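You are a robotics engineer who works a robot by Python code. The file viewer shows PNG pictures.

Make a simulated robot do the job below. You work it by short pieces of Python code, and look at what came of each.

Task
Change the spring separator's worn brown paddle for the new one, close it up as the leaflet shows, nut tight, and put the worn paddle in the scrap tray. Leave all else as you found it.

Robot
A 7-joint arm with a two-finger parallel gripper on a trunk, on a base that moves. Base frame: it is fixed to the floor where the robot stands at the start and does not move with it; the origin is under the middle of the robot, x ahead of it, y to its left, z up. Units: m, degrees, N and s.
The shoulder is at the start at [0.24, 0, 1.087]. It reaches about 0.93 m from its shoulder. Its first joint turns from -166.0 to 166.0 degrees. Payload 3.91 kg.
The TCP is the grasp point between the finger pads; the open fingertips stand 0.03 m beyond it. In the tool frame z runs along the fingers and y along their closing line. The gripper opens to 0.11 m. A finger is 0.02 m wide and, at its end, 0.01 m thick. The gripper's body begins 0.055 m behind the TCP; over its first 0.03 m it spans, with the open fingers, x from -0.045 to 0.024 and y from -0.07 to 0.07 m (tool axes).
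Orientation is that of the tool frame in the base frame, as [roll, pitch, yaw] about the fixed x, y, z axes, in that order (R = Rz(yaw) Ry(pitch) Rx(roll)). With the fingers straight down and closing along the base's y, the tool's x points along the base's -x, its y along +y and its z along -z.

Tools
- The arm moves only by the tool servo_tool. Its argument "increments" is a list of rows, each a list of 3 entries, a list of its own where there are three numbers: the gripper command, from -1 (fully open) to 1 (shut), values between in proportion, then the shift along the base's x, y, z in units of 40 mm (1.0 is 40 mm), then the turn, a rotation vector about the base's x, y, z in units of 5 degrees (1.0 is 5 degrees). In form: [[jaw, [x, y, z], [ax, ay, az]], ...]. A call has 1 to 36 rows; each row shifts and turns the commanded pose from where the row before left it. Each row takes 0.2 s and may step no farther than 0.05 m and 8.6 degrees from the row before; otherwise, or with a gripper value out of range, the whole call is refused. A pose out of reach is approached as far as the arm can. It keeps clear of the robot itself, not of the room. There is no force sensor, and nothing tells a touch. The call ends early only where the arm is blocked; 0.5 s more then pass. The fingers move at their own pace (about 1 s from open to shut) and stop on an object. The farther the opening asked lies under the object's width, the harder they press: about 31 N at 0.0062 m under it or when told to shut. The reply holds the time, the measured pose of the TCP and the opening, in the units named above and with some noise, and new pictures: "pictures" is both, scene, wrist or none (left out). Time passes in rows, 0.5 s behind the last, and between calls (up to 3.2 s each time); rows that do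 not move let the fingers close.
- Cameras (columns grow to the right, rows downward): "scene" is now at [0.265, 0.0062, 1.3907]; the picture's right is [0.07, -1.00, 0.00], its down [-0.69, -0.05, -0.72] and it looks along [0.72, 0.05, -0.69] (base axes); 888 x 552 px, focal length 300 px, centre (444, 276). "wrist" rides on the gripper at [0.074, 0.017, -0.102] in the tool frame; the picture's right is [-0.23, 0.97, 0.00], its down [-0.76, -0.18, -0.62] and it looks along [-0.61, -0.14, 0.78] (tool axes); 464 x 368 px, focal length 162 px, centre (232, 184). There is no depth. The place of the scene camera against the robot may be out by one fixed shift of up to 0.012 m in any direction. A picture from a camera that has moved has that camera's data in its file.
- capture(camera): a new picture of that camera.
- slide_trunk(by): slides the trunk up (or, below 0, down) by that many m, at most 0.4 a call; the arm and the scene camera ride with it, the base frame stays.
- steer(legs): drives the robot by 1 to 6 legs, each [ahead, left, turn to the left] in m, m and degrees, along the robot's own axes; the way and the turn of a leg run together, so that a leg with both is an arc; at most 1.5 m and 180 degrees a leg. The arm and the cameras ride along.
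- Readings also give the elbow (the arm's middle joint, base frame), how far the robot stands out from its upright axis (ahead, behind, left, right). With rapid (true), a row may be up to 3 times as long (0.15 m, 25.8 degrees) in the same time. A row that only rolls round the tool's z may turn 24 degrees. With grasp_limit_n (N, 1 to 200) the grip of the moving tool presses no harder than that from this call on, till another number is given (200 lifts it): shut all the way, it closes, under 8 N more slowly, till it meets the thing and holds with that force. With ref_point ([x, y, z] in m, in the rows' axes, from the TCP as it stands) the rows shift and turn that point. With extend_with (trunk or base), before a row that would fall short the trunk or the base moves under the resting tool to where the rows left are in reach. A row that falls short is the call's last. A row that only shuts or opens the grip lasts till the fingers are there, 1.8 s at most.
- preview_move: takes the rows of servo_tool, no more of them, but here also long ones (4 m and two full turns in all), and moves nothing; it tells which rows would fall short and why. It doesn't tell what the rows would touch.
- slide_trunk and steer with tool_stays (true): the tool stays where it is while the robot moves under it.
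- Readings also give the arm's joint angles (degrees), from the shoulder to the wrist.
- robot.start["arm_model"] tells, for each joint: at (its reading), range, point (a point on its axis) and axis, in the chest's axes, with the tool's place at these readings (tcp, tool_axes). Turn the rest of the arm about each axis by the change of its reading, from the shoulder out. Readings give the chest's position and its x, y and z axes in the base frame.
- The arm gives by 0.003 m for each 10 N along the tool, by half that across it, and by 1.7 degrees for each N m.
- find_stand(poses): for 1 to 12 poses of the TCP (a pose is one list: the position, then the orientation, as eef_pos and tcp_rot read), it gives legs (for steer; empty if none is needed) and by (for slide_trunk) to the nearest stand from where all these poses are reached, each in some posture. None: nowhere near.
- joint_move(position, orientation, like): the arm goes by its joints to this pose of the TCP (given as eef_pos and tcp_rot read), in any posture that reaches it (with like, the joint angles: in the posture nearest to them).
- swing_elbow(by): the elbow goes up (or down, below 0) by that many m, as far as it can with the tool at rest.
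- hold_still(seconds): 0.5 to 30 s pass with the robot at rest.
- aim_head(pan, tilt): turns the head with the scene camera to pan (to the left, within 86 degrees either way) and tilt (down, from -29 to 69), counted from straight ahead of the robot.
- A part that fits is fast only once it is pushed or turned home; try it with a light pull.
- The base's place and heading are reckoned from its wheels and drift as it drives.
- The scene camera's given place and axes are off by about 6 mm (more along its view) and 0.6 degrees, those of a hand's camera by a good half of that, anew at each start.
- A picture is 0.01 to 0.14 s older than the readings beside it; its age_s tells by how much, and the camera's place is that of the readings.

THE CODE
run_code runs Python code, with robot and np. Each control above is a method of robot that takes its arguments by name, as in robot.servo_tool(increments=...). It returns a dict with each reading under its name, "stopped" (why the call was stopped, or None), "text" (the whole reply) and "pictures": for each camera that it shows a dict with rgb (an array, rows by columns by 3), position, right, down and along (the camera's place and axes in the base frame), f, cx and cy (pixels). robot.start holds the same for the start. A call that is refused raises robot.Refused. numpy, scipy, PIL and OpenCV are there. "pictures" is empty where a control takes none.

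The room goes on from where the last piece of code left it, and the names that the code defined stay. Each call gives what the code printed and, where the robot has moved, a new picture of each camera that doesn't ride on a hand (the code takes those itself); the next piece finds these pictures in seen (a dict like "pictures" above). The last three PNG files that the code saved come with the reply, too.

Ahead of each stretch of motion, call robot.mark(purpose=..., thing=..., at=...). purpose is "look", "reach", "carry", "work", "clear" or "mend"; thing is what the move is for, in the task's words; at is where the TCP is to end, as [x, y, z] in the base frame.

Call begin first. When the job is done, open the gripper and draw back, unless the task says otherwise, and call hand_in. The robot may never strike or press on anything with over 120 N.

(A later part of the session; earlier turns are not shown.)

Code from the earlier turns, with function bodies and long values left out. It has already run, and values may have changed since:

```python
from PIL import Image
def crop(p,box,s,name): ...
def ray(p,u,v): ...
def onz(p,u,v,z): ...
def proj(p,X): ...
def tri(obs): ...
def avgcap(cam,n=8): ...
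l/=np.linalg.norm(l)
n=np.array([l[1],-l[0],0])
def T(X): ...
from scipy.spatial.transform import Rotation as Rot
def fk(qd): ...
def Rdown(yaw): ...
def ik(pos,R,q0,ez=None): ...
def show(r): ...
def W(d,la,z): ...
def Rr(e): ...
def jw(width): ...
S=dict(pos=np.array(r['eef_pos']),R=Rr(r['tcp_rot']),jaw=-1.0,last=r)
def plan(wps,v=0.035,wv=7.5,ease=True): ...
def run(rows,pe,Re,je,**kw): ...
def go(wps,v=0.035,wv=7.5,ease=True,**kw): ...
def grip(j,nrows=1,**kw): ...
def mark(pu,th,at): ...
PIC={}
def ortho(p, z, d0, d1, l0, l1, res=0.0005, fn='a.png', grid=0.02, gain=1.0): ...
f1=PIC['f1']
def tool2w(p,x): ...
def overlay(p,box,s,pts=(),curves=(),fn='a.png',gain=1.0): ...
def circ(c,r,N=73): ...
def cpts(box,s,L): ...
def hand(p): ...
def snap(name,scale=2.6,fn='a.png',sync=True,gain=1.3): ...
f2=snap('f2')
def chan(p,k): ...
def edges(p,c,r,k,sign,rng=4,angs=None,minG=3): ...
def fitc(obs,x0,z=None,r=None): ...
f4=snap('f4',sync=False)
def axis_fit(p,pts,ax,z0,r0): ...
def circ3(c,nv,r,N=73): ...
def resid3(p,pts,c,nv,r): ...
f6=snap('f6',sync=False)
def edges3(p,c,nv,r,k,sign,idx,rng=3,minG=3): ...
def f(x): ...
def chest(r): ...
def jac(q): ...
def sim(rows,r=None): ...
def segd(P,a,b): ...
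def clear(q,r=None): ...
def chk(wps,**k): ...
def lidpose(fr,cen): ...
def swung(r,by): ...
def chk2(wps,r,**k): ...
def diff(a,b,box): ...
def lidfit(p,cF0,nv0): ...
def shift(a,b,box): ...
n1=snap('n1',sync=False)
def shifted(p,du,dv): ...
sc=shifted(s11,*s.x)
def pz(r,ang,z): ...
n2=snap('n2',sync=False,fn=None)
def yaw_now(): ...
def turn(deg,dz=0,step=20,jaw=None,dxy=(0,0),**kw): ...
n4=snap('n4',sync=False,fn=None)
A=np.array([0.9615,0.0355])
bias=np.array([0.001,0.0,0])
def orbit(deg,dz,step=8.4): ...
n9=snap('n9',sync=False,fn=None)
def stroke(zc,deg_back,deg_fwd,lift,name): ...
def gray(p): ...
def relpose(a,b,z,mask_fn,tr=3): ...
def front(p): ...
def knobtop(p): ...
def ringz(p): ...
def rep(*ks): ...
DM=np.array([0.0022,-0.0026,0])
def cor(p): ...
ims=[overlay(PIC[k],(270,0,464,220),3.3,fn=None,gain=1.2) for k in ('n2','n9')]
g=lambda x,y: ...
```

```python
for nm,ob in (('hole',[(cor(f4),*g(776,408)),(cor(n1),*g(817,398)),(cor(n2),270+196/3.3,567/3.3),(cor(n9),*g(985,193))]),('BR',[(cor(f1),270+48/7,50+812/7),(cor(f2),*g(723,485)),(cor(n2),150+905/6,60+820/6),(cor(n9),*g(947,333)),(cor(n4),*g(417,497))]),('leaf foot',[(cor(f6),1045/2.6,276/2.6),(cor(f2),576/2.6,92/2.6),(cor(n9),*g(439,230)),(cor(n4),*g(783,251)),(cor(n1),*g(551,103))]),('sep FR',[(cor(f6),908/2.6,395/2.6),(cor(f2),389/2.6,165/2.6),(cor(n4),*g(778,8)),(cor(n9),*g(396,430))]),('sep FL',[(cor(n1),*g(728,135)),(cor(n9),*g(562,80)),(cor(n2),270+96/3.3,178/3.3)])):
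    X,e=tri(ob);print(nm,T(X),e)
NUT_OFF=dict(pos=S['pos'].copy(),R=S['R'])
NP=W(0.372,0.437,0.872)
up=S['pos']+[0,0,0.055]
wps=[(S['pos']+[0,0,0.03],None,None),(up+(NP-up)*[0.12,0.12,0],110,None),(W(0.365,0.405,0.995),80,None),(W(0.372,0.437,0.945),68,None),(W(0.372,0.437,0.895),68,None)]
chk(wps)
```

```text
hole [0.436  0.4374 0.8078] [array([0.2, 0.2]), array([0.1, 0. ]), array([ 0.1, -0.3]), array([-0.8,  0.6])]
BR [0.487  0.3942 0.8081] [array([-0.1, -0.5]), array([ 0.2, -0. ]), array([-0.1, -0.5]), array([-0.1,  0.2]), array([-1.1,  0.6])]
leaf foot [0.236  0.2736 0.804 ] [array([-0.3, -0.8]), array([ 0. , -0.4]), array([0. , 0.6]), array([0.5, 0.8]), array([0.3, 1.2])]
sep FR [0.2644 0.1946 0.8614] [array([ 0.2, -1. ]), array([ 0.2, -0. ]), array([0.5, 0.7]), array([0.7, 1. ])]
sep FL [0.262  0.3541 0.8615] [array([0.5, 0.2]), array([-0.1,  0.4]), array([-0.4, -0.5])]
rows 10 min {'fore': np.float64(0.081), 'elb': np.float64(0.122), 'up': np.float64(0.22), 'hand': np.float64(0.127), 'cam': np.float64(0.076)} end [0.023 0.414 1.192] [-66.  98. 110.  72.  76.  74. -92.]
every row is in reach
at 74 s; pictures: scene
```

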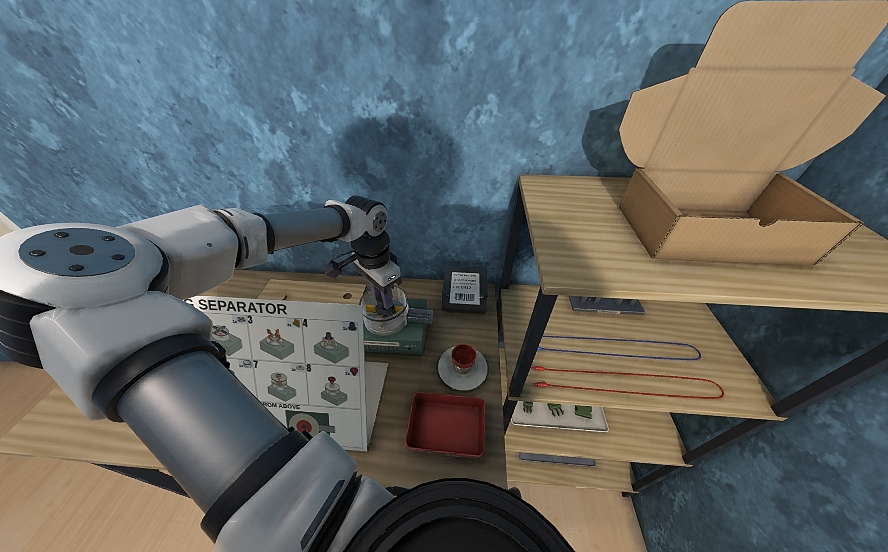

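```python
def manifold(pos,R,r=None,qi=None):
    r=r or S['last'];cp,cR=chest(r);out=[]
    q,c=ik(cR.inv().apply(pos-cp),(cR.inv()*R).as_matrix(),np.array(qi if qi is not None else [-66,100,112,76,76,72,-90.]))
    for by in (-0.03,0.0,0.02,0.04,0.06,0.08,0.12):
        rr=dict(r);rr['joint angles']=list(q)
        if by: rr=swung(rr,by)
        c=clear(np.array(rr['joint angles']),r);out.append((float(c['elbow'][2]),float(c['fore']),float(c['elb']),c['q'][1:3].tolist()))
    return out
for nm,pos,R in (('nut .372',W(0.372,0.437,0.864),Rr([180,0,68])),('nut .42',W(0.43,0.49,0.864),Rr([180,0,68])),('nut table',W(0.337,0.10,0.857),Rr([180,0,20])),('paddle',W(0.303,0.485,0.85),Rr([180,0,68])),('paddle tilt',W(0.3055,0.485,0.85),Rot.from_rotvec(l*np.radians(6))*Rr([180,0,68]))):
    print(nm,manifold(pos,R))
for dl in (-0.1,0.1,0.2):
    rr=dict(S['last']);rr['chest position']=np.array(rr['chest position'])+l*dl+n*0.025
    print(dl,manifold(W(0.303,0.485,0.85),Rr([180,0,68]),rr))
```

```text
nut .372 [(1.149, 0.043, 0.092, [91.0, 104.0]), (1.18, 0.06, 0.105, [96.0, 113.0]), (1.201, 0.071, 0.116, [100.0, 119.0]), (1.221, 0.082, 0.127, [104.0, 126.0]), (1.24, 0.092, 0.138, [108.0, 134.0]), (1.261, 0.104, 0.151, [112.0, 145.0]), (1.264, 0.106, 0.153, [112.0, 147.0])]
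nut .42 [(1.108, 0.028, 0.03, [83.0, 90.0]), (1.138, 0.056, 0.058, [89.0, 111.0]), (1.159, 0.075, 0.078, [94.0, 127.0]), (1.178, 0.095, 0.098, [98.0, 147.0]), (1.178, 0.095, 0.098, [98.0, 147.0]), (1.178, 0.095, 0.098, [98.0, 147.0]), (1.178, 0.095, 0.098, [98.0, 147.0])]
nut table [(1.167, 0.06, 0.068, [94.0, 106.0]), (1.197, 0.08, 0.09, [99.0, 111.0]), (1.217, 0.093, 0.105, [102.0, 114.0]), (1.237, 0.106, 0.12, [106.0, 118.0]), (1.257, 0.119, 0.135, [109.0, 122.0]), (1.277, 0.132, 0.151, [113.0, 126.0]), (1.317, 0.16, 0.188, [121.0, 138.0])]
paddle [(1.154, 0.019, 0.147, [92.0, 107.0]), (1.184, 0.029, 0.151, [97.0, 115.0]), (1.205, 0.035, 0.155, [101.0, 120.0]), (1.225, 0.042, 0.159, [105.0, 126.0]), (1.245, 0.049, 0.163, [108.0, 133.0]), (1.265, 0.057, 0.168, [112.0, 142.0]), (1.274, 0.06, 0.171, [114.0, 147.0])]
paddle tilt [(1.151, 0.024, 0.125, [91.0, 107.0]), (1.181, 0.036, 0.131, [97.0, 116.0]), (1.202, 0.045, 0.136, [101.0, 122.0]), (1.221, 0.053, 0.141, [104.0, 129.0]), (1.241, 0.062, 0.148, [108.0, 137.0]), (1.26, 0.071, 0.155, [112.0, 147.0]), (1.26, 0.071, 0.155, [112.0, 147.0])]
-0.1 [(1.131, 0.014, 0.134, [88.0, 103.0]), (1.162, 0.025, 0.138, [93.0, 114.0]), (1.182, 0.032, 0.14, [97.0, 121.0]), (1.202, 0.04, 0.143, [101.0, 130.0]), (1.222, 0.048, 0.146, [105.0, 140.0]), (1.233, 0.053, 0.148, [107.0, 147.0]), (1.233, 0.053, 0.148, [107.0, 147.0])]
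0.1 [(1.179, 0.027, 0.142, [96.0, 110.0]), (1.21, 0.037, 0.149, [101.0, 115.0]), (1.23, 0.043, 0.154, [105.0, 119.0]), (1.251, 0.05, 0.161, [109.0, 124.0]), (1.27, 0.056, 0.168, [112.0, 129.0]), (1.291, 0.062, 0.176, [116.0, 135.0]), (1.32, 0.072, 0.188, [122.0, 147.0])]
0.2 [(1.184, 0.032, 0.121, [97.0, 110.0]), (1.215, 0.043, 0.131, [102.0, 115.0]), (1.236, 0.049, 0.14, [106.0, 118.0]), (1.255, 0.056, 0.149, [109.0, 121.0]), (1.275, 0.061, 0.158, [113.0, 126.0]), (1.296, 0.067, 0.169, [117.0, 131.0]), (1.332, 0.076, 0.19, [124.0, 143.0])]
at 74 s; pictures: none, as the robot has not moved
```

```python
wps=[(S['pos']+[0,0,0.028],None,None),(up+(NP-up)*[0.1,0.1,0],112,None),(W(0.365,0.405,0.997),85,None),(W(0.372,0.437,0.955),75,None),(W(0.372,0.437,0.915),75,None)]
chk(wps,v=0.028)
mark('carry','nut',W(0.372,0.437,0.866))
go(wps,v=0.028)
b1=snap('b1',sync=False);s15=avgcap('scene',6)
overlay(s15,(325,245,445,360),9,fn='b.png',gain=1.6)
print(clear(np.array(S['last']['joint angles'])))
```

```text
rows 11 min {'fore': np.float64(0.097), 'elb': np.float64(0.137), 'up': np.float64(0.229), 'hand': np.float64(0.127), 'cam': np.float64(0.076)} end [0.021 0.413 1.205] [-66. 100. 110.  72.  74.  75. -99.]
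every row is in reach
t 76.8 stop None pos [1.0567, 0.1564, 0.9139] err mm [ 0.3  0.3 -1.1] rot [-179.9, 0.3, 74.9] err [-0.3  0.2 -0.1] w 0.0284 q [-66.5, 98.1, 107.3, 71.4, 76.2, 76.5, -98.5] elbow [0.019 0.414 1.198] chest z 1.1562
b1 hand [1.0572 0.1557 0.9141] [-179.94    0.22   74.88] hand-cmd mm [ 0.8 -0.4 -0.9] T [0.3729 0.4369 0.9141]
{'fore': np.float64(0.094), 'elb': np.float64(0.13), 'up': np.float64(0.223), 'hand': np.float64(0.172), 'cam': np.float64(0.178), 'elbow': array([0.022, 0.413, 1.196]), 'q': array([-66.,  98., 107.,  71.,  76.,  76., -98.])}
at 77 s; pictures: scene, a.png, b.png
```

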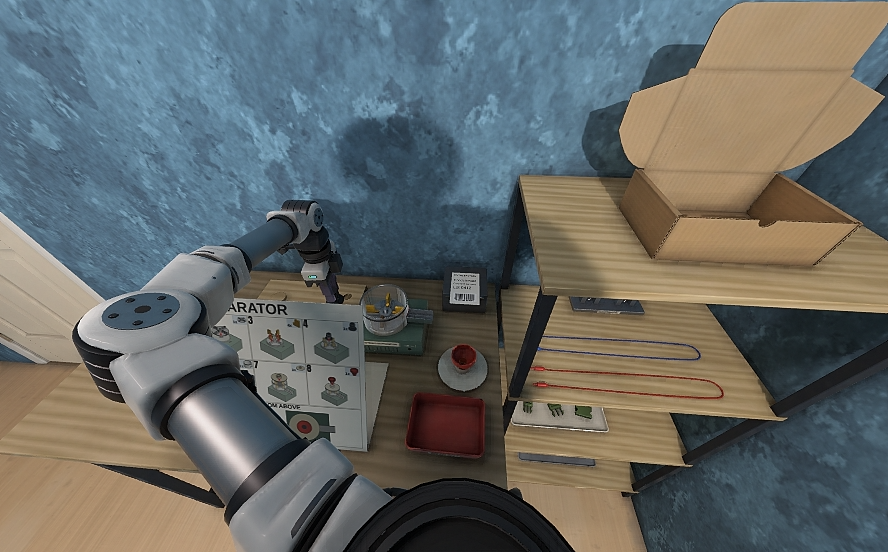

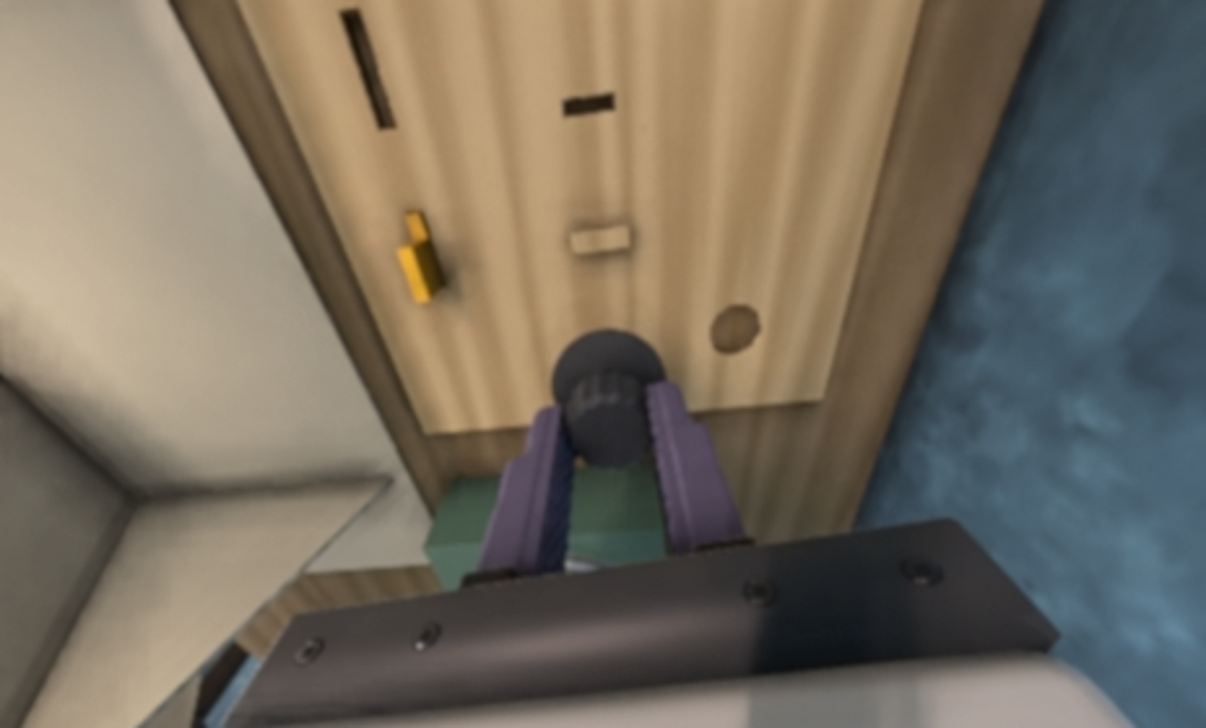

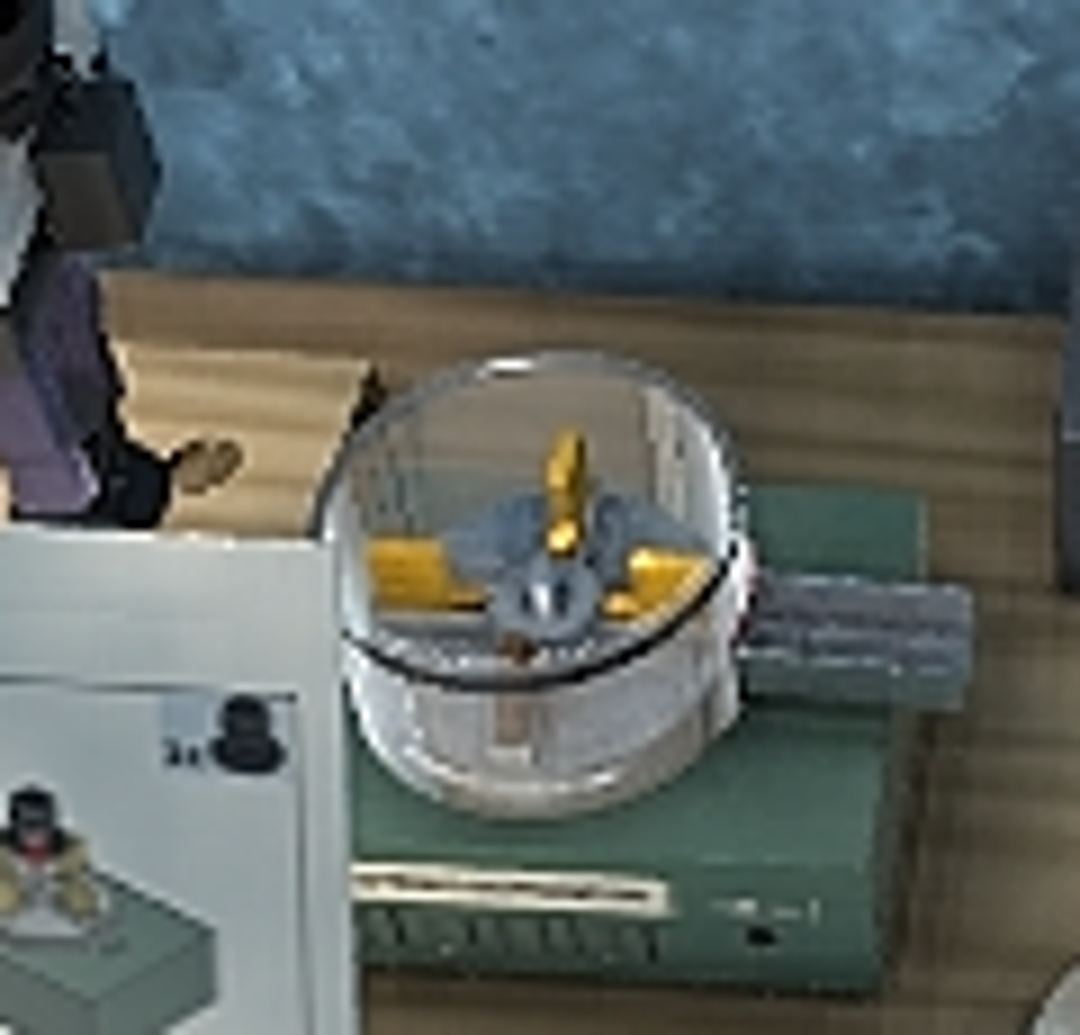

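```python
for nm,ob in (('hole',[(cor(f4),*g(776,408)),(cor(n1),*g(817,398)),(cor(n2),270+196/3.3,567/3.3),(cor(n9),*g(985,193)),(cor(b1),*g(735,329))]),('BR',[(cor(f2),*g(723,485)),(cor(n9),*g(947,333)),(cor(n4),*g(417,497)),(cor(b1),*g(823,401))]),('FR',[(cor(n1),*g(784,121)),(cor(n2),270+172/3.3,155/3.3),(cor(b1),*g(425,434))])):
    X,e=tri(ob);print(nm,T(X),e)
go([(W(0.372,0.437,0.875),None,None),(W(0.372,0.437,0.866),None,None)],v=0.012)
b2=snap('b2',sync=False)
print(clear(np.array(S['last']['joint angles'])))
print('nut in hand',knobtop(n13b:=PIC['n13b']),shift(b1,b2,(212,122,256,184)))
```

```text
hole [0.434  0.4361 0.8106] [array([0.3, 0. ]), array([ 0.1, -0.1]), array([ 0.2, -0.2]), array([-1.1,  0.8]), array([0.4, 0.1])]
BR [0.4837 0.3924 0.8111] [array([ 0. , -0.3]), array([-1.2,  0.6]), array([-0.4,  0.8]), array([-0.1, -0.5])]
FR [0.2622 0.3946 0.8107] [array([0.3, 0. ]), array([ 0.2, -0.9]), array([0.5, 0.1])]
t 78.4 stop None pos [1.0566, 0.1549, 0.8655] err mm [ 0.2 -1.2 -0.5] rot [-179.9, 0.3, 75.0] err [-0.3  0.2 -0. ] w 0.0284 q [-65.7, 94.3, 109.9, 70.4, 78.6, 72.9, -98.7] elbow [0.026 0.415 1.171] chest z 1.1562
b2 hand [1.0565 0.1565 0.867 ] [-179.91    0.33   74.94] hand-cmd mm [0.1 0.4 1. ] T [0.3719 0.4374 0.867 ]
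{'fore': np.float64(0.057), 'elb': np.float64(0.101), 'up': np.float64(0.206), 'hand': np.float64(0.171), 'cam': np.float64(0.181), 'elbow': array([0.027, 0.412, 1.171]), 'q': array([-66.,  94., 110.,  70.,  79.,  73., -99.])}
nut in hand [235.92 179.47] [ 0.64 -0.04]
at 78 s; pictures: scene, a.png
```

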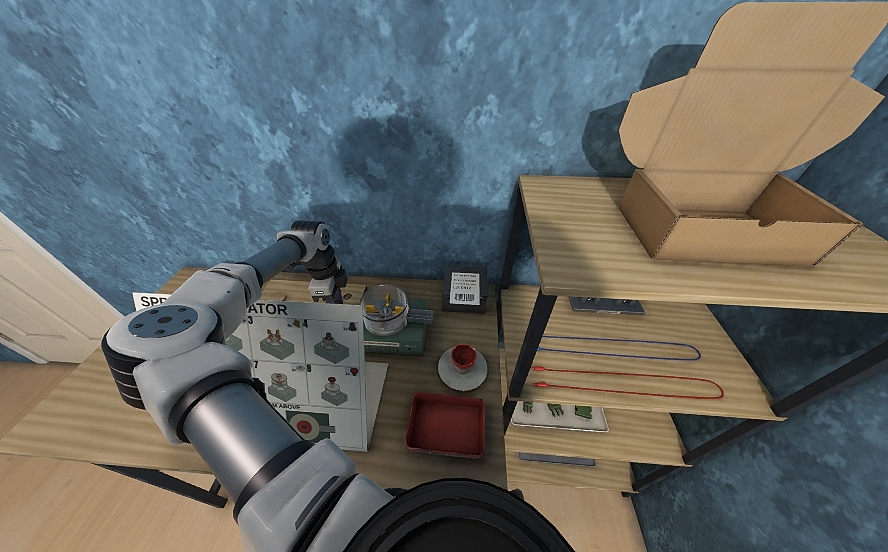

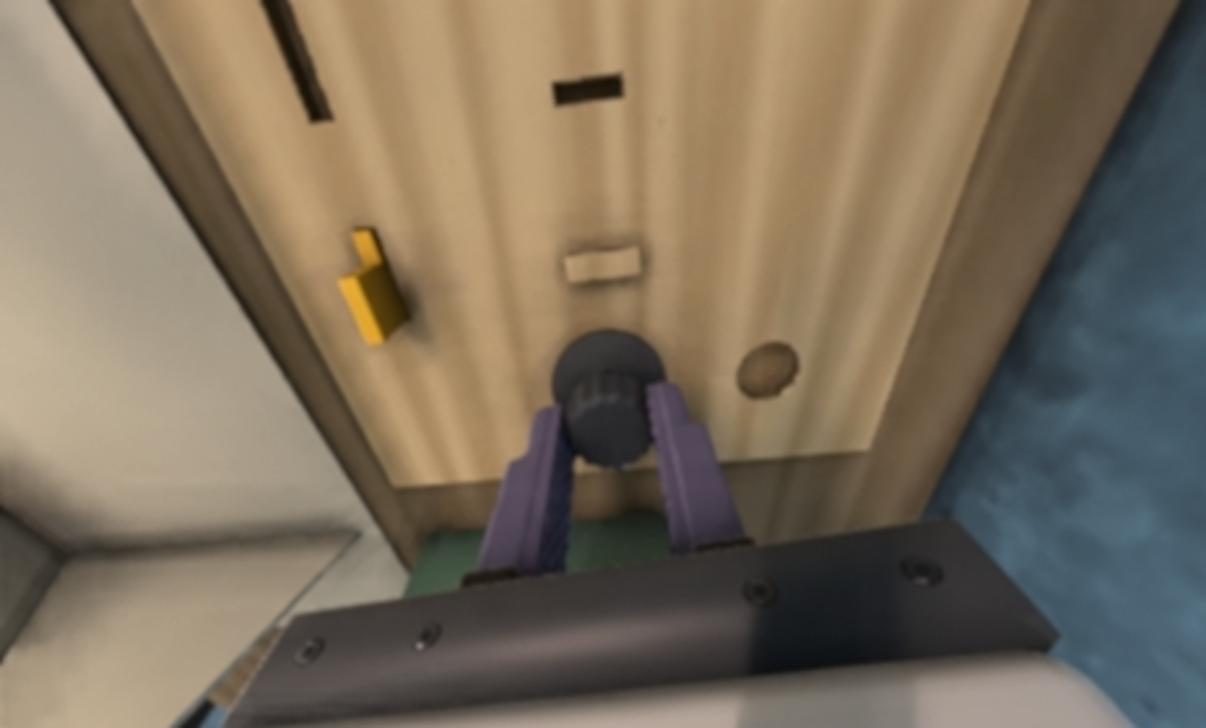

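```python
c2=cor(b2);c1=cor(b1)
a0=75+13
e=edges(c2,np.array([*b2['tcp'][:2],0.812]),0.023,'g',1,angs=a0+np.arange(-95,80,5),rng=4)
print('flange',len(e),axis_fit(c2,e,b2['tcp'][:2],0.812,0.023)[0],fitc([(c2,e)],[*b2['tcp'][:2],0.812,0.023],r=0.0225))
hc=W(0.434,0.436,0.81)
eh=[(p_,edges(p_,hc,0.011,'g',1,rng=3,minG=2)) for p_ in (c1,c2,cor(n9))]
print('hole',[len(x[1]) for x in eh],fitc(eh,[*hc,0.011]),fitc(eh[:2],[*hc,0.011]))
overlay(b2,(105,70,185,145),13,fn='a.png',gain=1.3)
overlay(b2,(195,110,275,190),12,fn='b.png',gain=1.6);
```

```text
flange 35 [0.8143 0.0236] (array([1.0563, 0.1587, 0.8158, 0.0225]), np.float64(0.08))
hole [48, 48, 48] (array([1.1133, 0.1325, 0.8116, 0.0119]), np.float64(0.14)) (array([1.1132, 0.1329, 0.8123, 0.0119]), np.float64(0.17))
at 78 s; pictures: a.png, b.png
```

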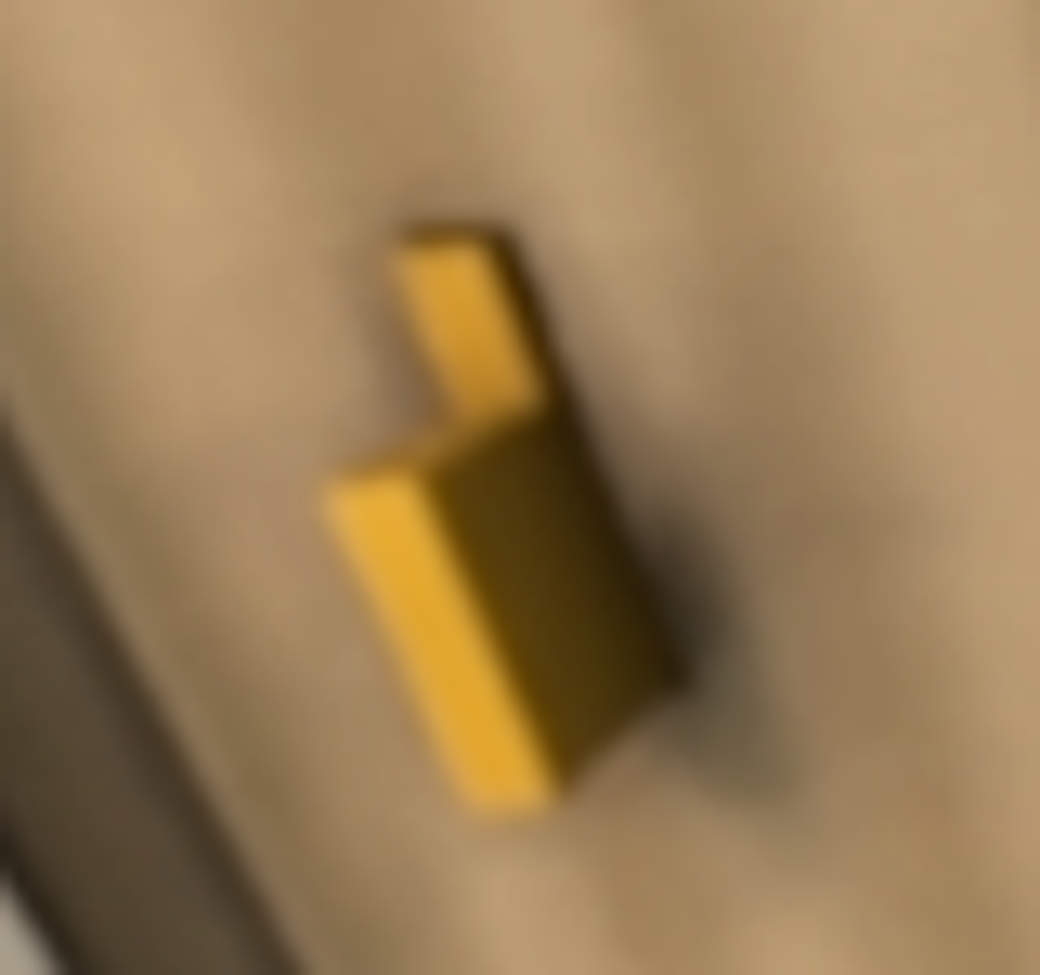

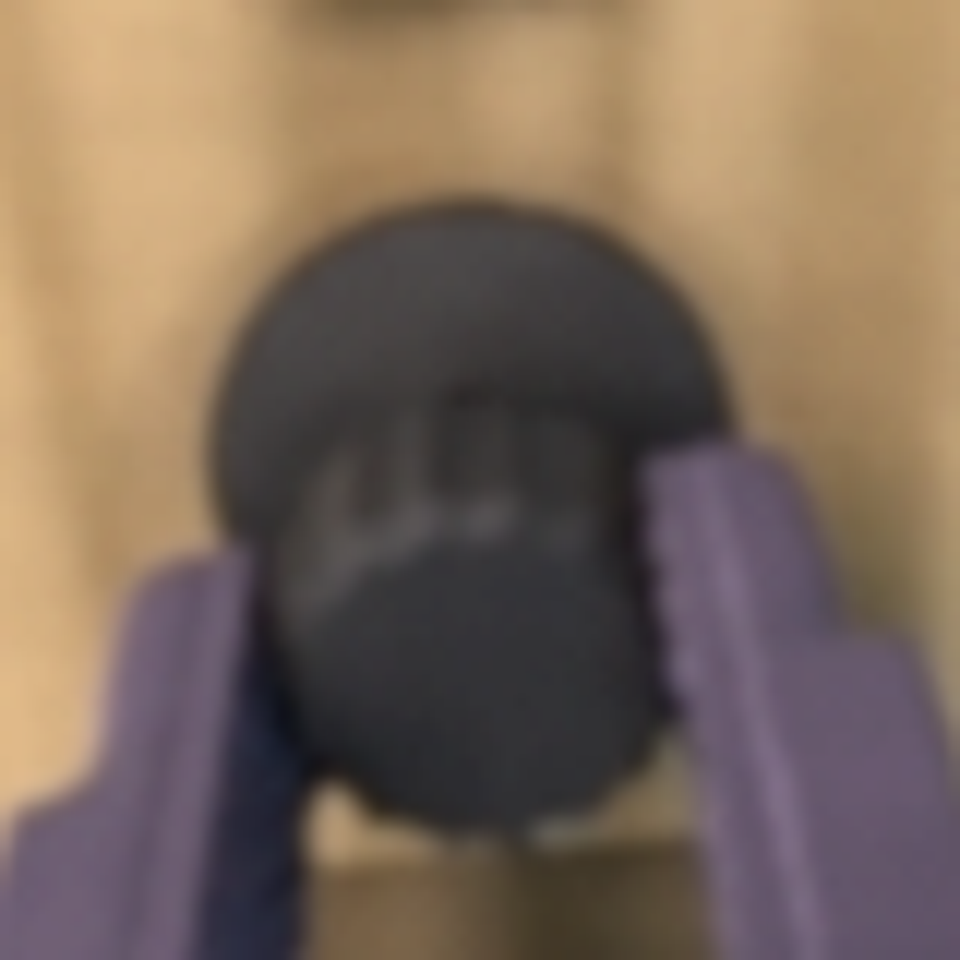

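```python
go([(S['pos']-[0,0,0.0022],None,None)],v=0.006)
b3=snap('b3',sync=False,fn=None)
print('board shift',shift(b2,b3,(205,85,255,120)),'pose',relpose(b2,b3,0.8115,lambda X:X[:,0]>0) if False else '')
mark('clear','nut',S['pos']+[0,0,0.1])
grip(jw(0.044),2)
b4=snap('b4',sync=False,fn=None)
NUT_PARK=dict(pos=S['pos'].copy(),R=S['R'])
print('nut shift',shift(b3,b4,(215,122,255,150)),'board shift',shift(b3,b4,(205,85,255,120)))
Image.fromarray(np.hstack([overlay(x,(185,85,285,195),4.3,fn=None,gain=1.5) for x in (b2,b3,b4)])).save('a.png')
# the new paddle's corners
Bp=(105,70)
c4=cor(b2)
for nm,ob in (('top inner -n',[(c2,105+322/13,70+485/13),(c1,*g(397,249))]),('top outer -n',[(c2,105+468/13,70+815/13),(c1,*g(417,303))])):
    X,e=tri(ob);print(nm,T(X),e)
print('base outer',T(onz(c2,105+692/13,70+690/13,0.8115)),'base inner',T(onz(c2,105+510/13,70+225/13,0.8115)))
overlay(b1,(135,70,195,130),14,fn='b.png',gain=1.3);overlay(n2,(375,50,435,95),16,fn='c.png',gain=1.2);
```

```text
t 78.9 stop None pos [1.0555, 0.1561, 0.866] err mm [-0.9 -0.   2.2] rot [-180.0, 0.3, 75.0] err [-0.3  0.1  0. ] w 0.0284 q [-65.7, 94.2, 109.9, 70.4, 78.6, 72.8, -98.7] elbow [0.026 0.415 1.171] chest z 1.1563
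b3 hand [1.0564 0.1564 0.8665] [-179.98    0.35   74.94] hand-cmd mm [-0.   0.2  2.7] T [0.3719 0.4372 0.8665]
board shift [-0.22  0.01] pose 
t 79.9 stop None pos [1.0572, 0.1559, 0.8657] err mm [ 0.8 -0.2  1.9] rot [-180.0, 0.3, 75.0] err [-0.3  0.1  0. ] w 0.0441 q [-65.8, 94.2, 110.0, 70.5, 78.7, 72.7, -98.7] elbow [0.023 0.412 1.172] chest z 1.1562
b4 hand [1.0563 0.1548 0.8643] [179.99   0.26  74.96] hand-cmd mm [-0.1 -1.3  0.5] T [0.3724 0.4357 0.8643]
nut shift [-0.11  0.26] board shift [0.11 0.35]
top inner -n [0.296  0.4914 0.8351] [array([0.4, 0.6]), array([-0.3, -0.5])]
top outer -n [0.2964 0.4719 0.8366] [array([0.6, 0.6]), array([-0.4, -0.5])]
base outer [0.3014 0.4715 0.8115] base inner [0.3014 0.5012 0.8115]
at 80 s; pictures: scene, a.png, b.png, c.png
```

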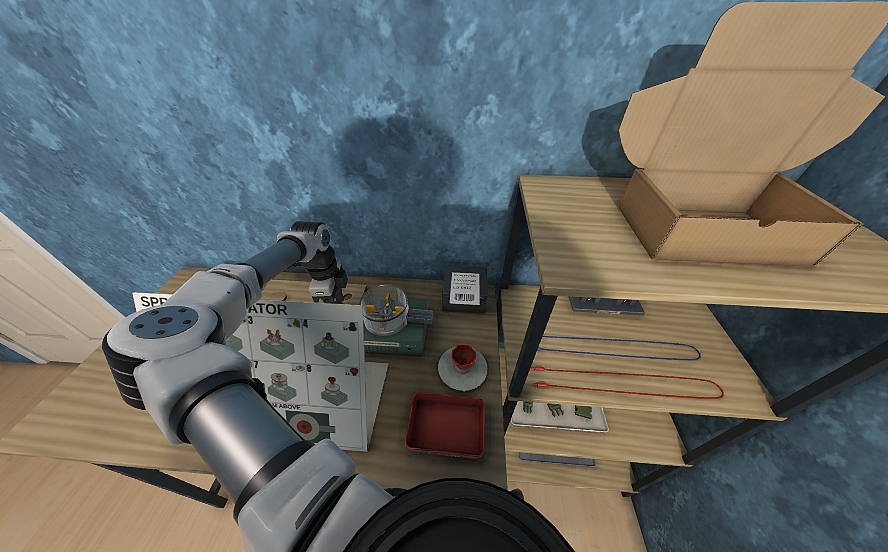

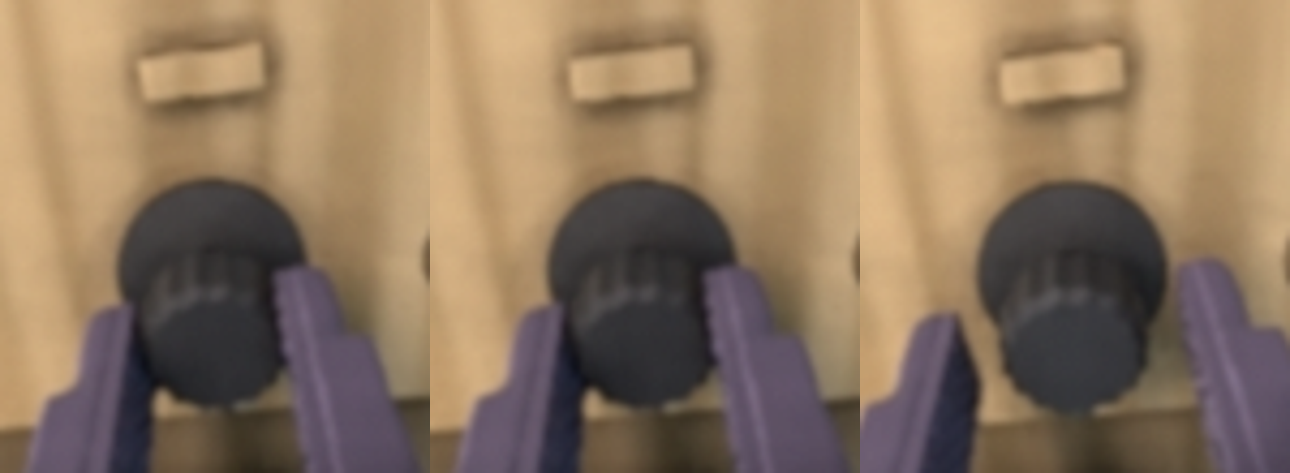

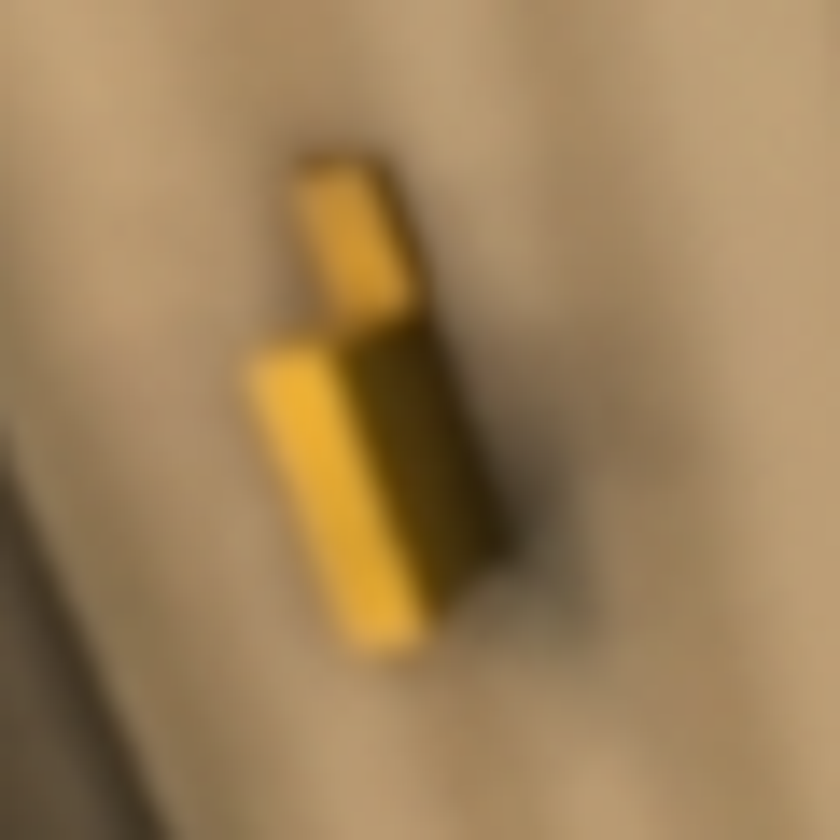

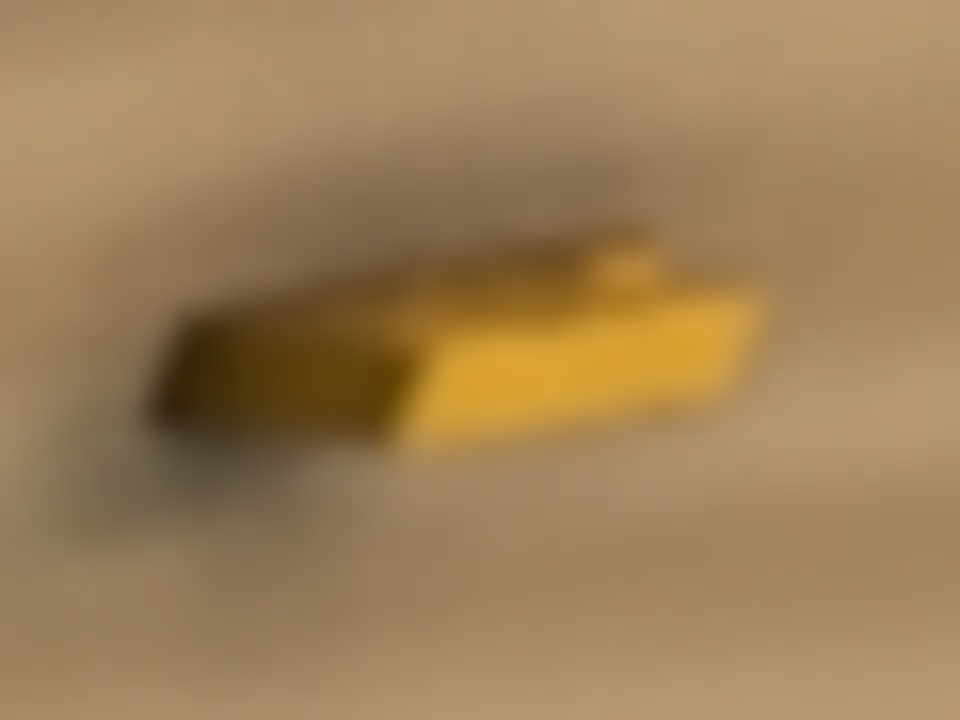

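```python
def onplane_tool(p,u,v,axis,val):
    o_,d=ray(p,u,v);o_=p['R'].inv().apply(o_-p['tcp']);d=p['R'].inv().apply(d);return o_+d*(val-o_[axis])/d[axis]
for nm,uv in (('tip in',(642,455)),('tip out',(790,455)),('step in',(838,625)),('step out',(915,645))): print(nm,onplane_tool(c2,195+uv[0]/12,110+uv[1]/12,0,0.0095))
print('root out',onplane_tool(c2,745/2.6,538/2.6,0,0.012),'w/2',b2['w']/2)
hs=np.radians(-21.0);ns=np.array([np.cos(hs),np.sin(hs),0]);ls=np.array([-np.sin(hs),np.cos(hs),0])
PG=np.array([*A,0])-ns*0.032
wps=[(S['pos']+[0,0,0.045],None,None),(W(0.36,0.41,0.965),45,None),(W(0.31,0.32,0.975),-10,jw(0.018)),(PG+bias+[0,0,0.955],-21,None)]
chk(wps,v=0.033)
mark('reach','worn brown paddle',PG+[0,0,0.916])
go(wps,v=0.033)
d1=snap('d1',sync=False,fn=None)
overlay(d1,(150,60,330,230),6.5,fn='a.png',gain=1.4)
ortho(cor(d1),0.899,0.265,0.40,0.22,0.36,0.00014,'b.png',0.01,1.4);
```

```text
tip in [0.0095 0.0138 0.0314]
tip out [0.0095 0.0241 0.0266]
step in [0.0095 0.0239 0.0032]
step out [ 0.0095  0.0279 -0.0007]
root out [ 0.012   0.0273 -0.0455] w/2 0.0142
rows 16 min {'fore': np.float64(0.055), 'elb': np.float64(0.1), 'up': np.float64(0.206), 'hand': np.float64(0.097), 'cam': np.float64(0.146)} end [-0.025  0.43   1.225] [-75. 102.  98. 106.  81.  79. -30.]
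every row is in reach
t 83.5 stop None pos [0.9334, 0.0461, 0.9553] err mm [ 0.8 -0.9  0.3] rot [179.8, 0.3, -21.1] err [-0.1  0.4 -0.1] w 0.0183 q [-74.7, 101.0, 98.2, 105.9, 81.3, 79.4, -30.0] elbow [-0.025  0.433  1.224] chest z 1.1584
d1 hand [0.9338 0.0455 0.9552] [179.86   0.38 -21.15] hand-cmd mm [ 1.2 -1.5  0.2] T [0.2995 0.2886 0.9552]
at 84 s; pictures: scene, a.png, b.png
```

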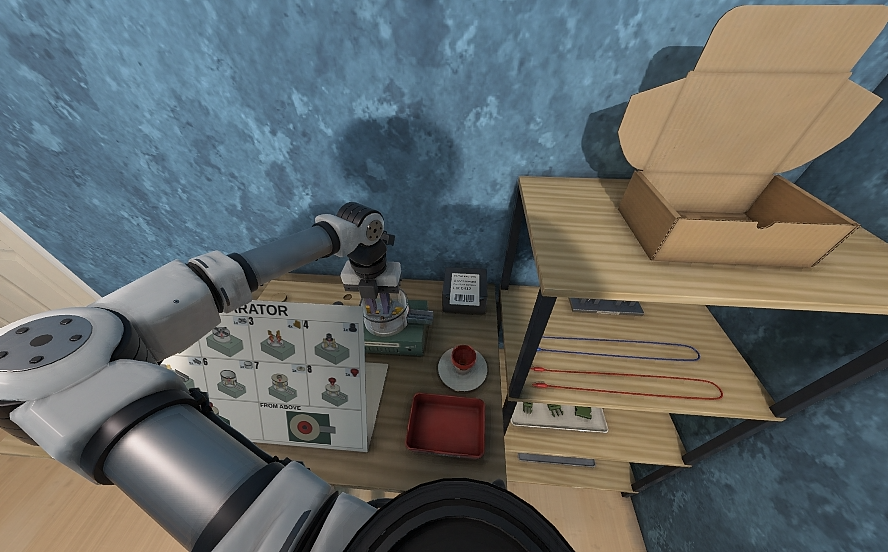

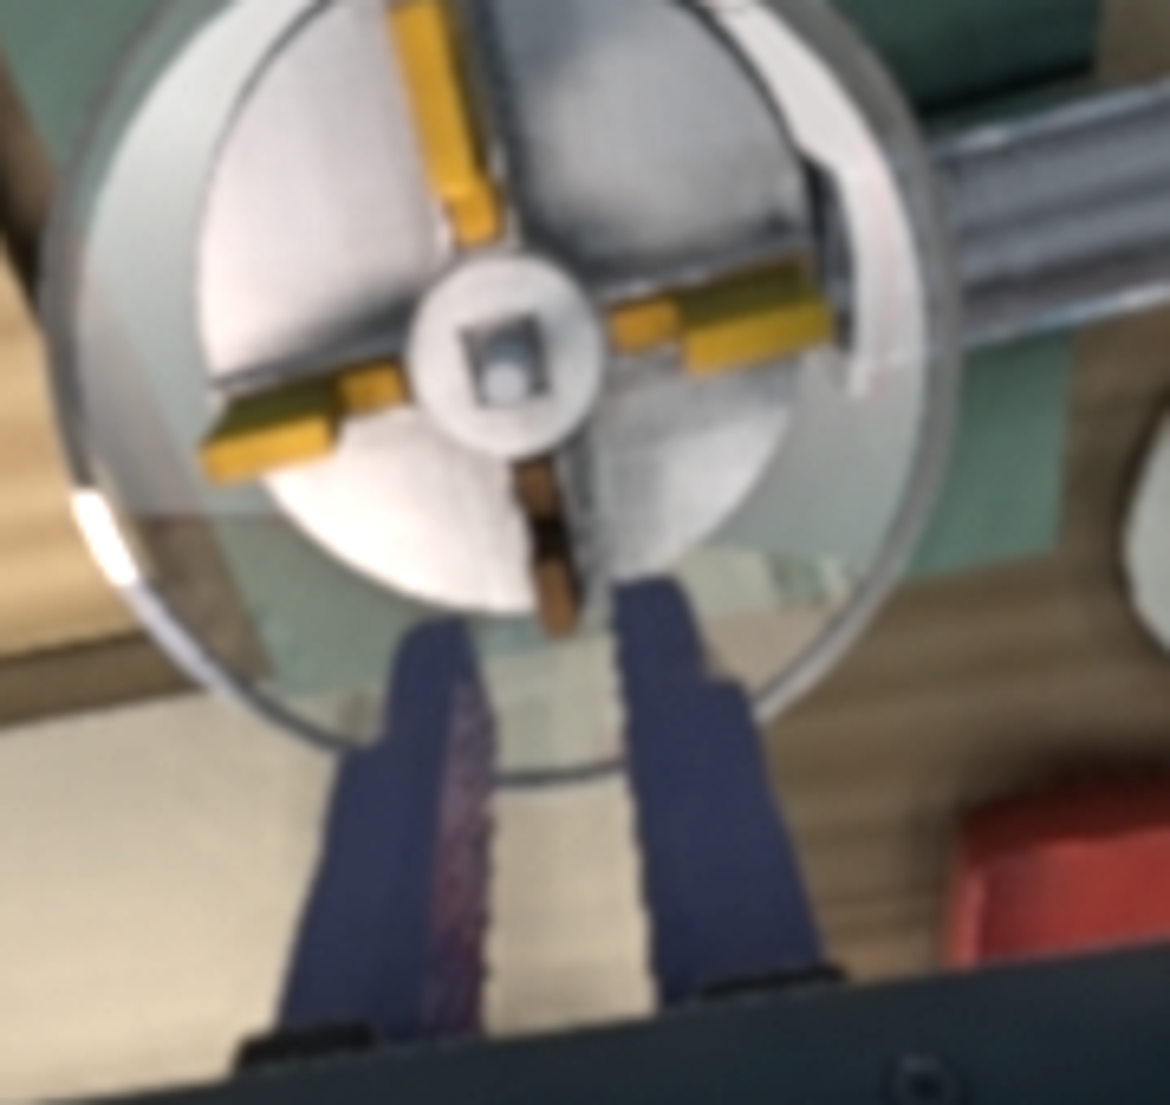

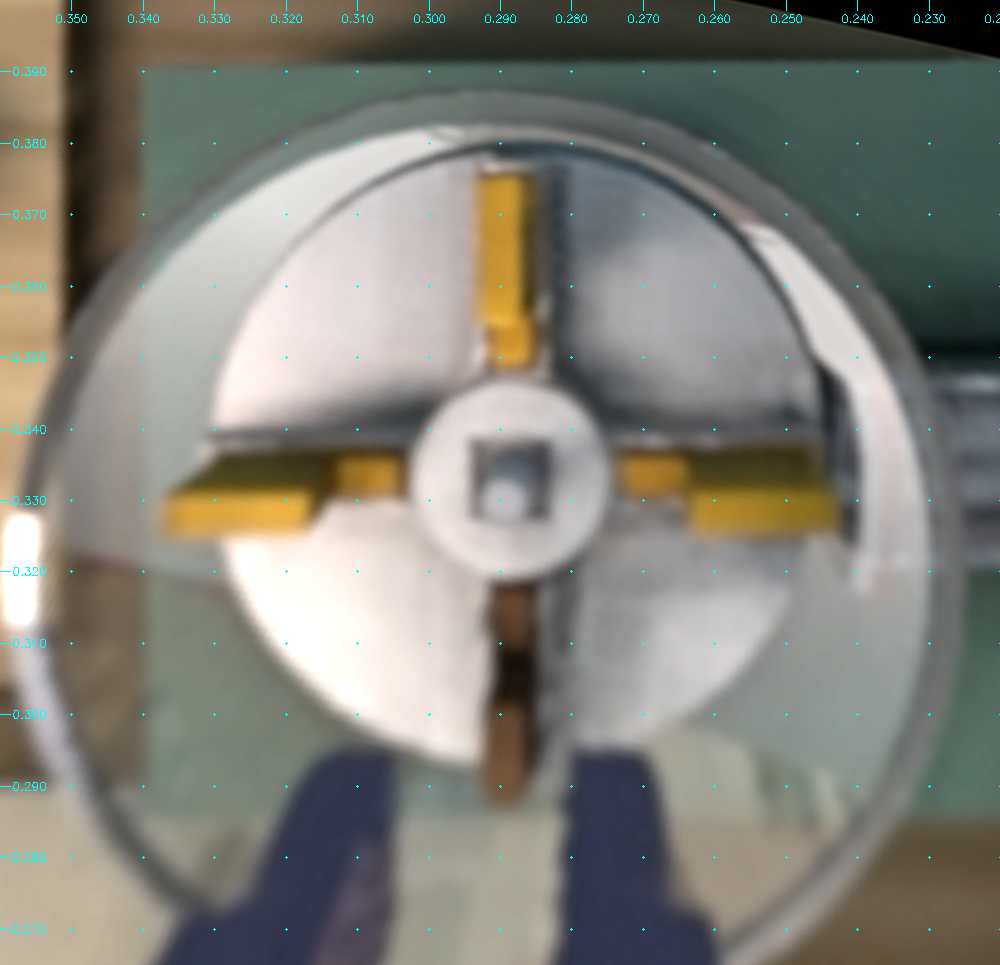

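```python
off=S['pos']-d1['tcp']
tg=W(0.2975,0.2895,0.918)+off*[0.8,0.8,0]
go([(tg,-21.6,None)],v=0.016)
d2=snap('d2',sync=False,fn=None)
overlay(d2,(170,70,310,220),7.5,fn='a.png',gain=1.4)
ortho(cor(d2),0.899,0.265,0.40,0.22,0.36,0.00014,'b.png',0.01,1.4);
```

```text
t 84.7 stop None pos [0.931, 0.0467, 0.9181] err mm [-0.4 -1.5  0.1] rot [179.9, 0.3, -21.5] err [0.  0.3 0.1] w 0.0183 q [-74.3, 98.4, 101.7, 106.0, 84.7, 76.7, -30.2] elbow [-0.022  0.438  1.204] chest z 1.1584
d2 hand [0.9309 0.0474 0.918 ] [179.79   0.27 -21.56] hand-cmd mm [-0.4 -0.8 -0. ] T [0.2961 0.2894 0.918 ]
at 85 s; pictures: scene, a.png, b.png
```

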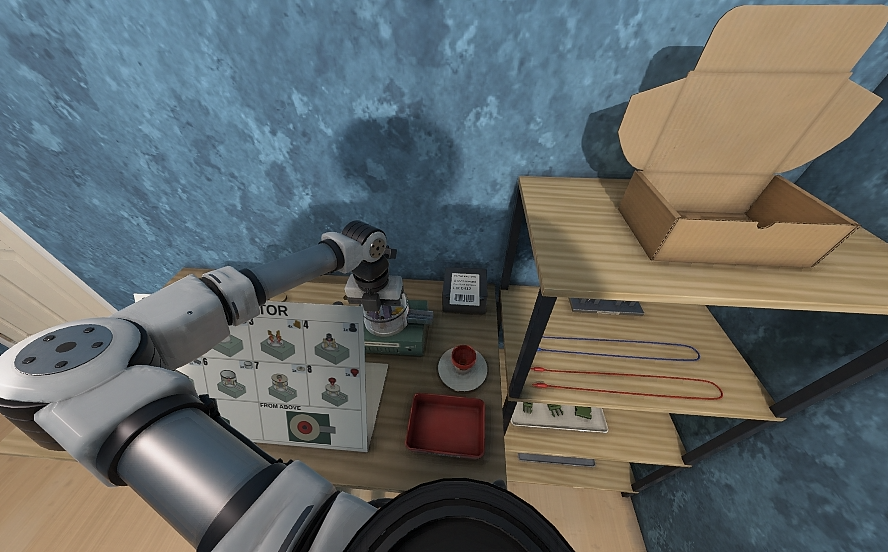

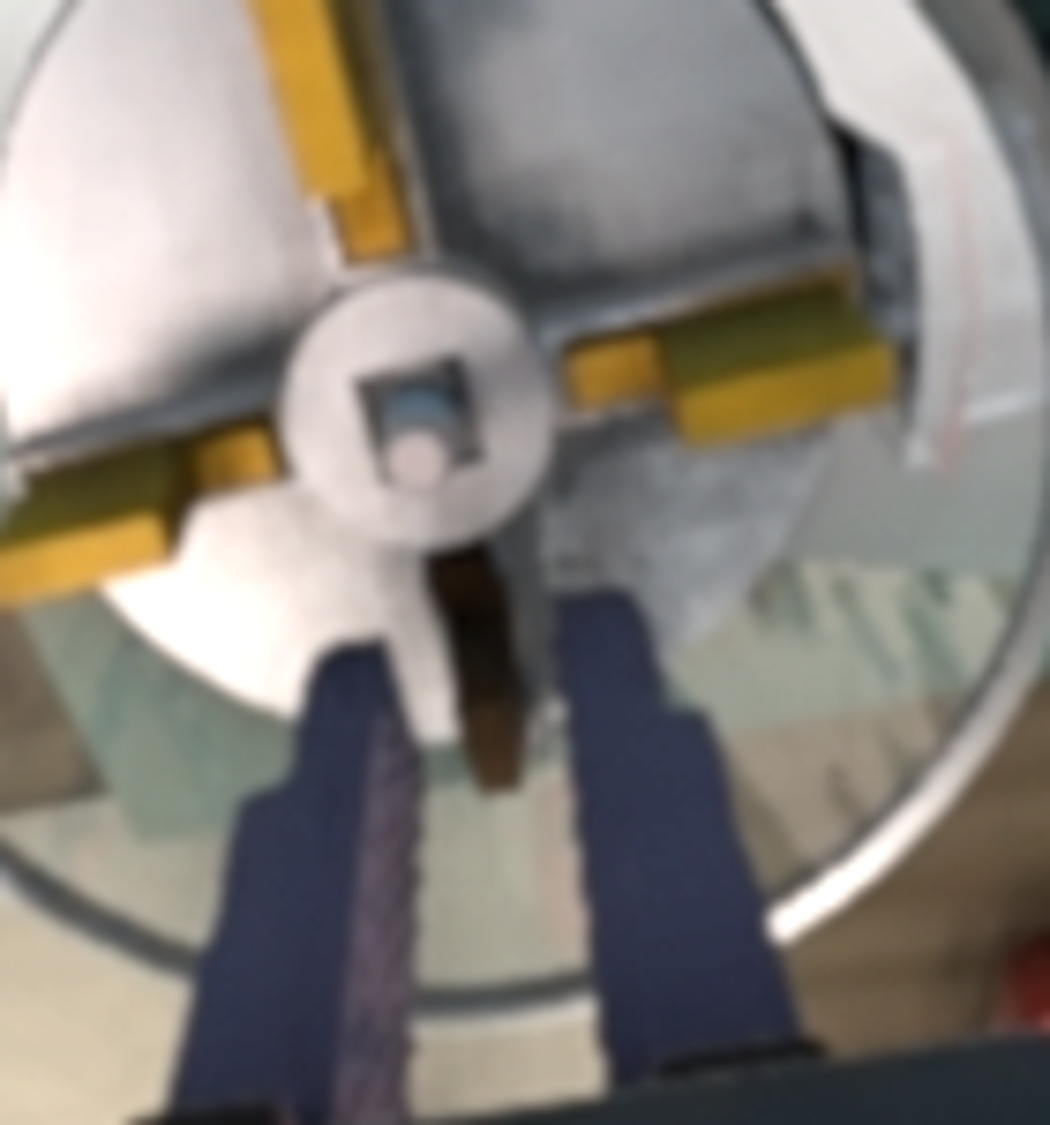

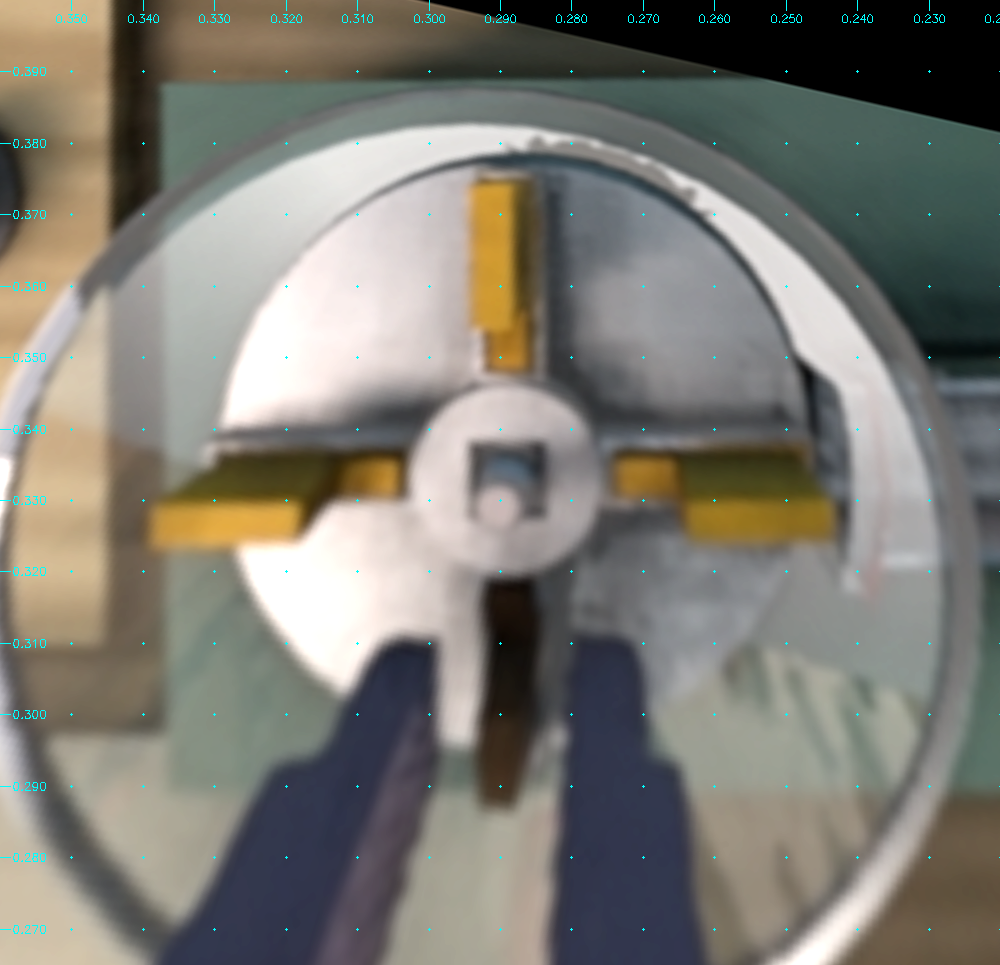

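```python
grip(1)
d3=snap('d3',sync=False,fn=None)
PAD_HOME=dict(pos=S['pos'].copy(),R=S['R'])
mark('carry','worn brown paddle',S['pos']+[0,0,0.08])
go([(S['pos']+[0,0,0.009],None,None)],v=0.004)
d4=snap('d4',sync=False,fn=None)
Image.fromarray(np.hstack([overlay(x,(170,70,310,220),4.6,fn=None,gain=1.4) for x in (d3,d4)])).save('a.png')
ortho(cor(d4),0.899,0.265,0.40,0.22,0.36,0.00014,'b.png',0.01,1.4);
```

```text
t 85.5 stop None pos [0.931, 0.0467, 0.9181] err mm [-0.4 -1.5  0.1] rot [179.9, 0.3, -21.5] err [0.  0.3 0.1] w 0.0049 q [-74.3, 98.4, 101.7, 106.0, 84.7, 76.7, -30.2] elbow [-0.022  0.438  1.204] chest z 1.1584
d3 hand [0.931  0.0474 0.918 ] [179.79   0.26 -21.56] hand-cmd mm [-0.4 -0.8 -0. ] T [0.2961 0.2894 0.918 ]
t 86.7 stop None pos [0.931, 0.0478, 0.9273] err mm [-0.4 -0.4  0.3] rot [179.9, 0.3, -21.5] err [0.  0.3 0.1] w 0.0049 q [-74.7, 99.1, 100.9, 106.3, 83.8, 77.3, -30.1] elbow [-0.025  0.436  1.208] chest z 1.1584
d4 hand [0.9305 0.0465 0.9274] [179.8    0.34 -21.51] hand-cmd mm [-0.9 -1.7  0.4] T [0.296  0.2884 0.9274]
at 87 s; pictures: scene, a.png, b.png
```

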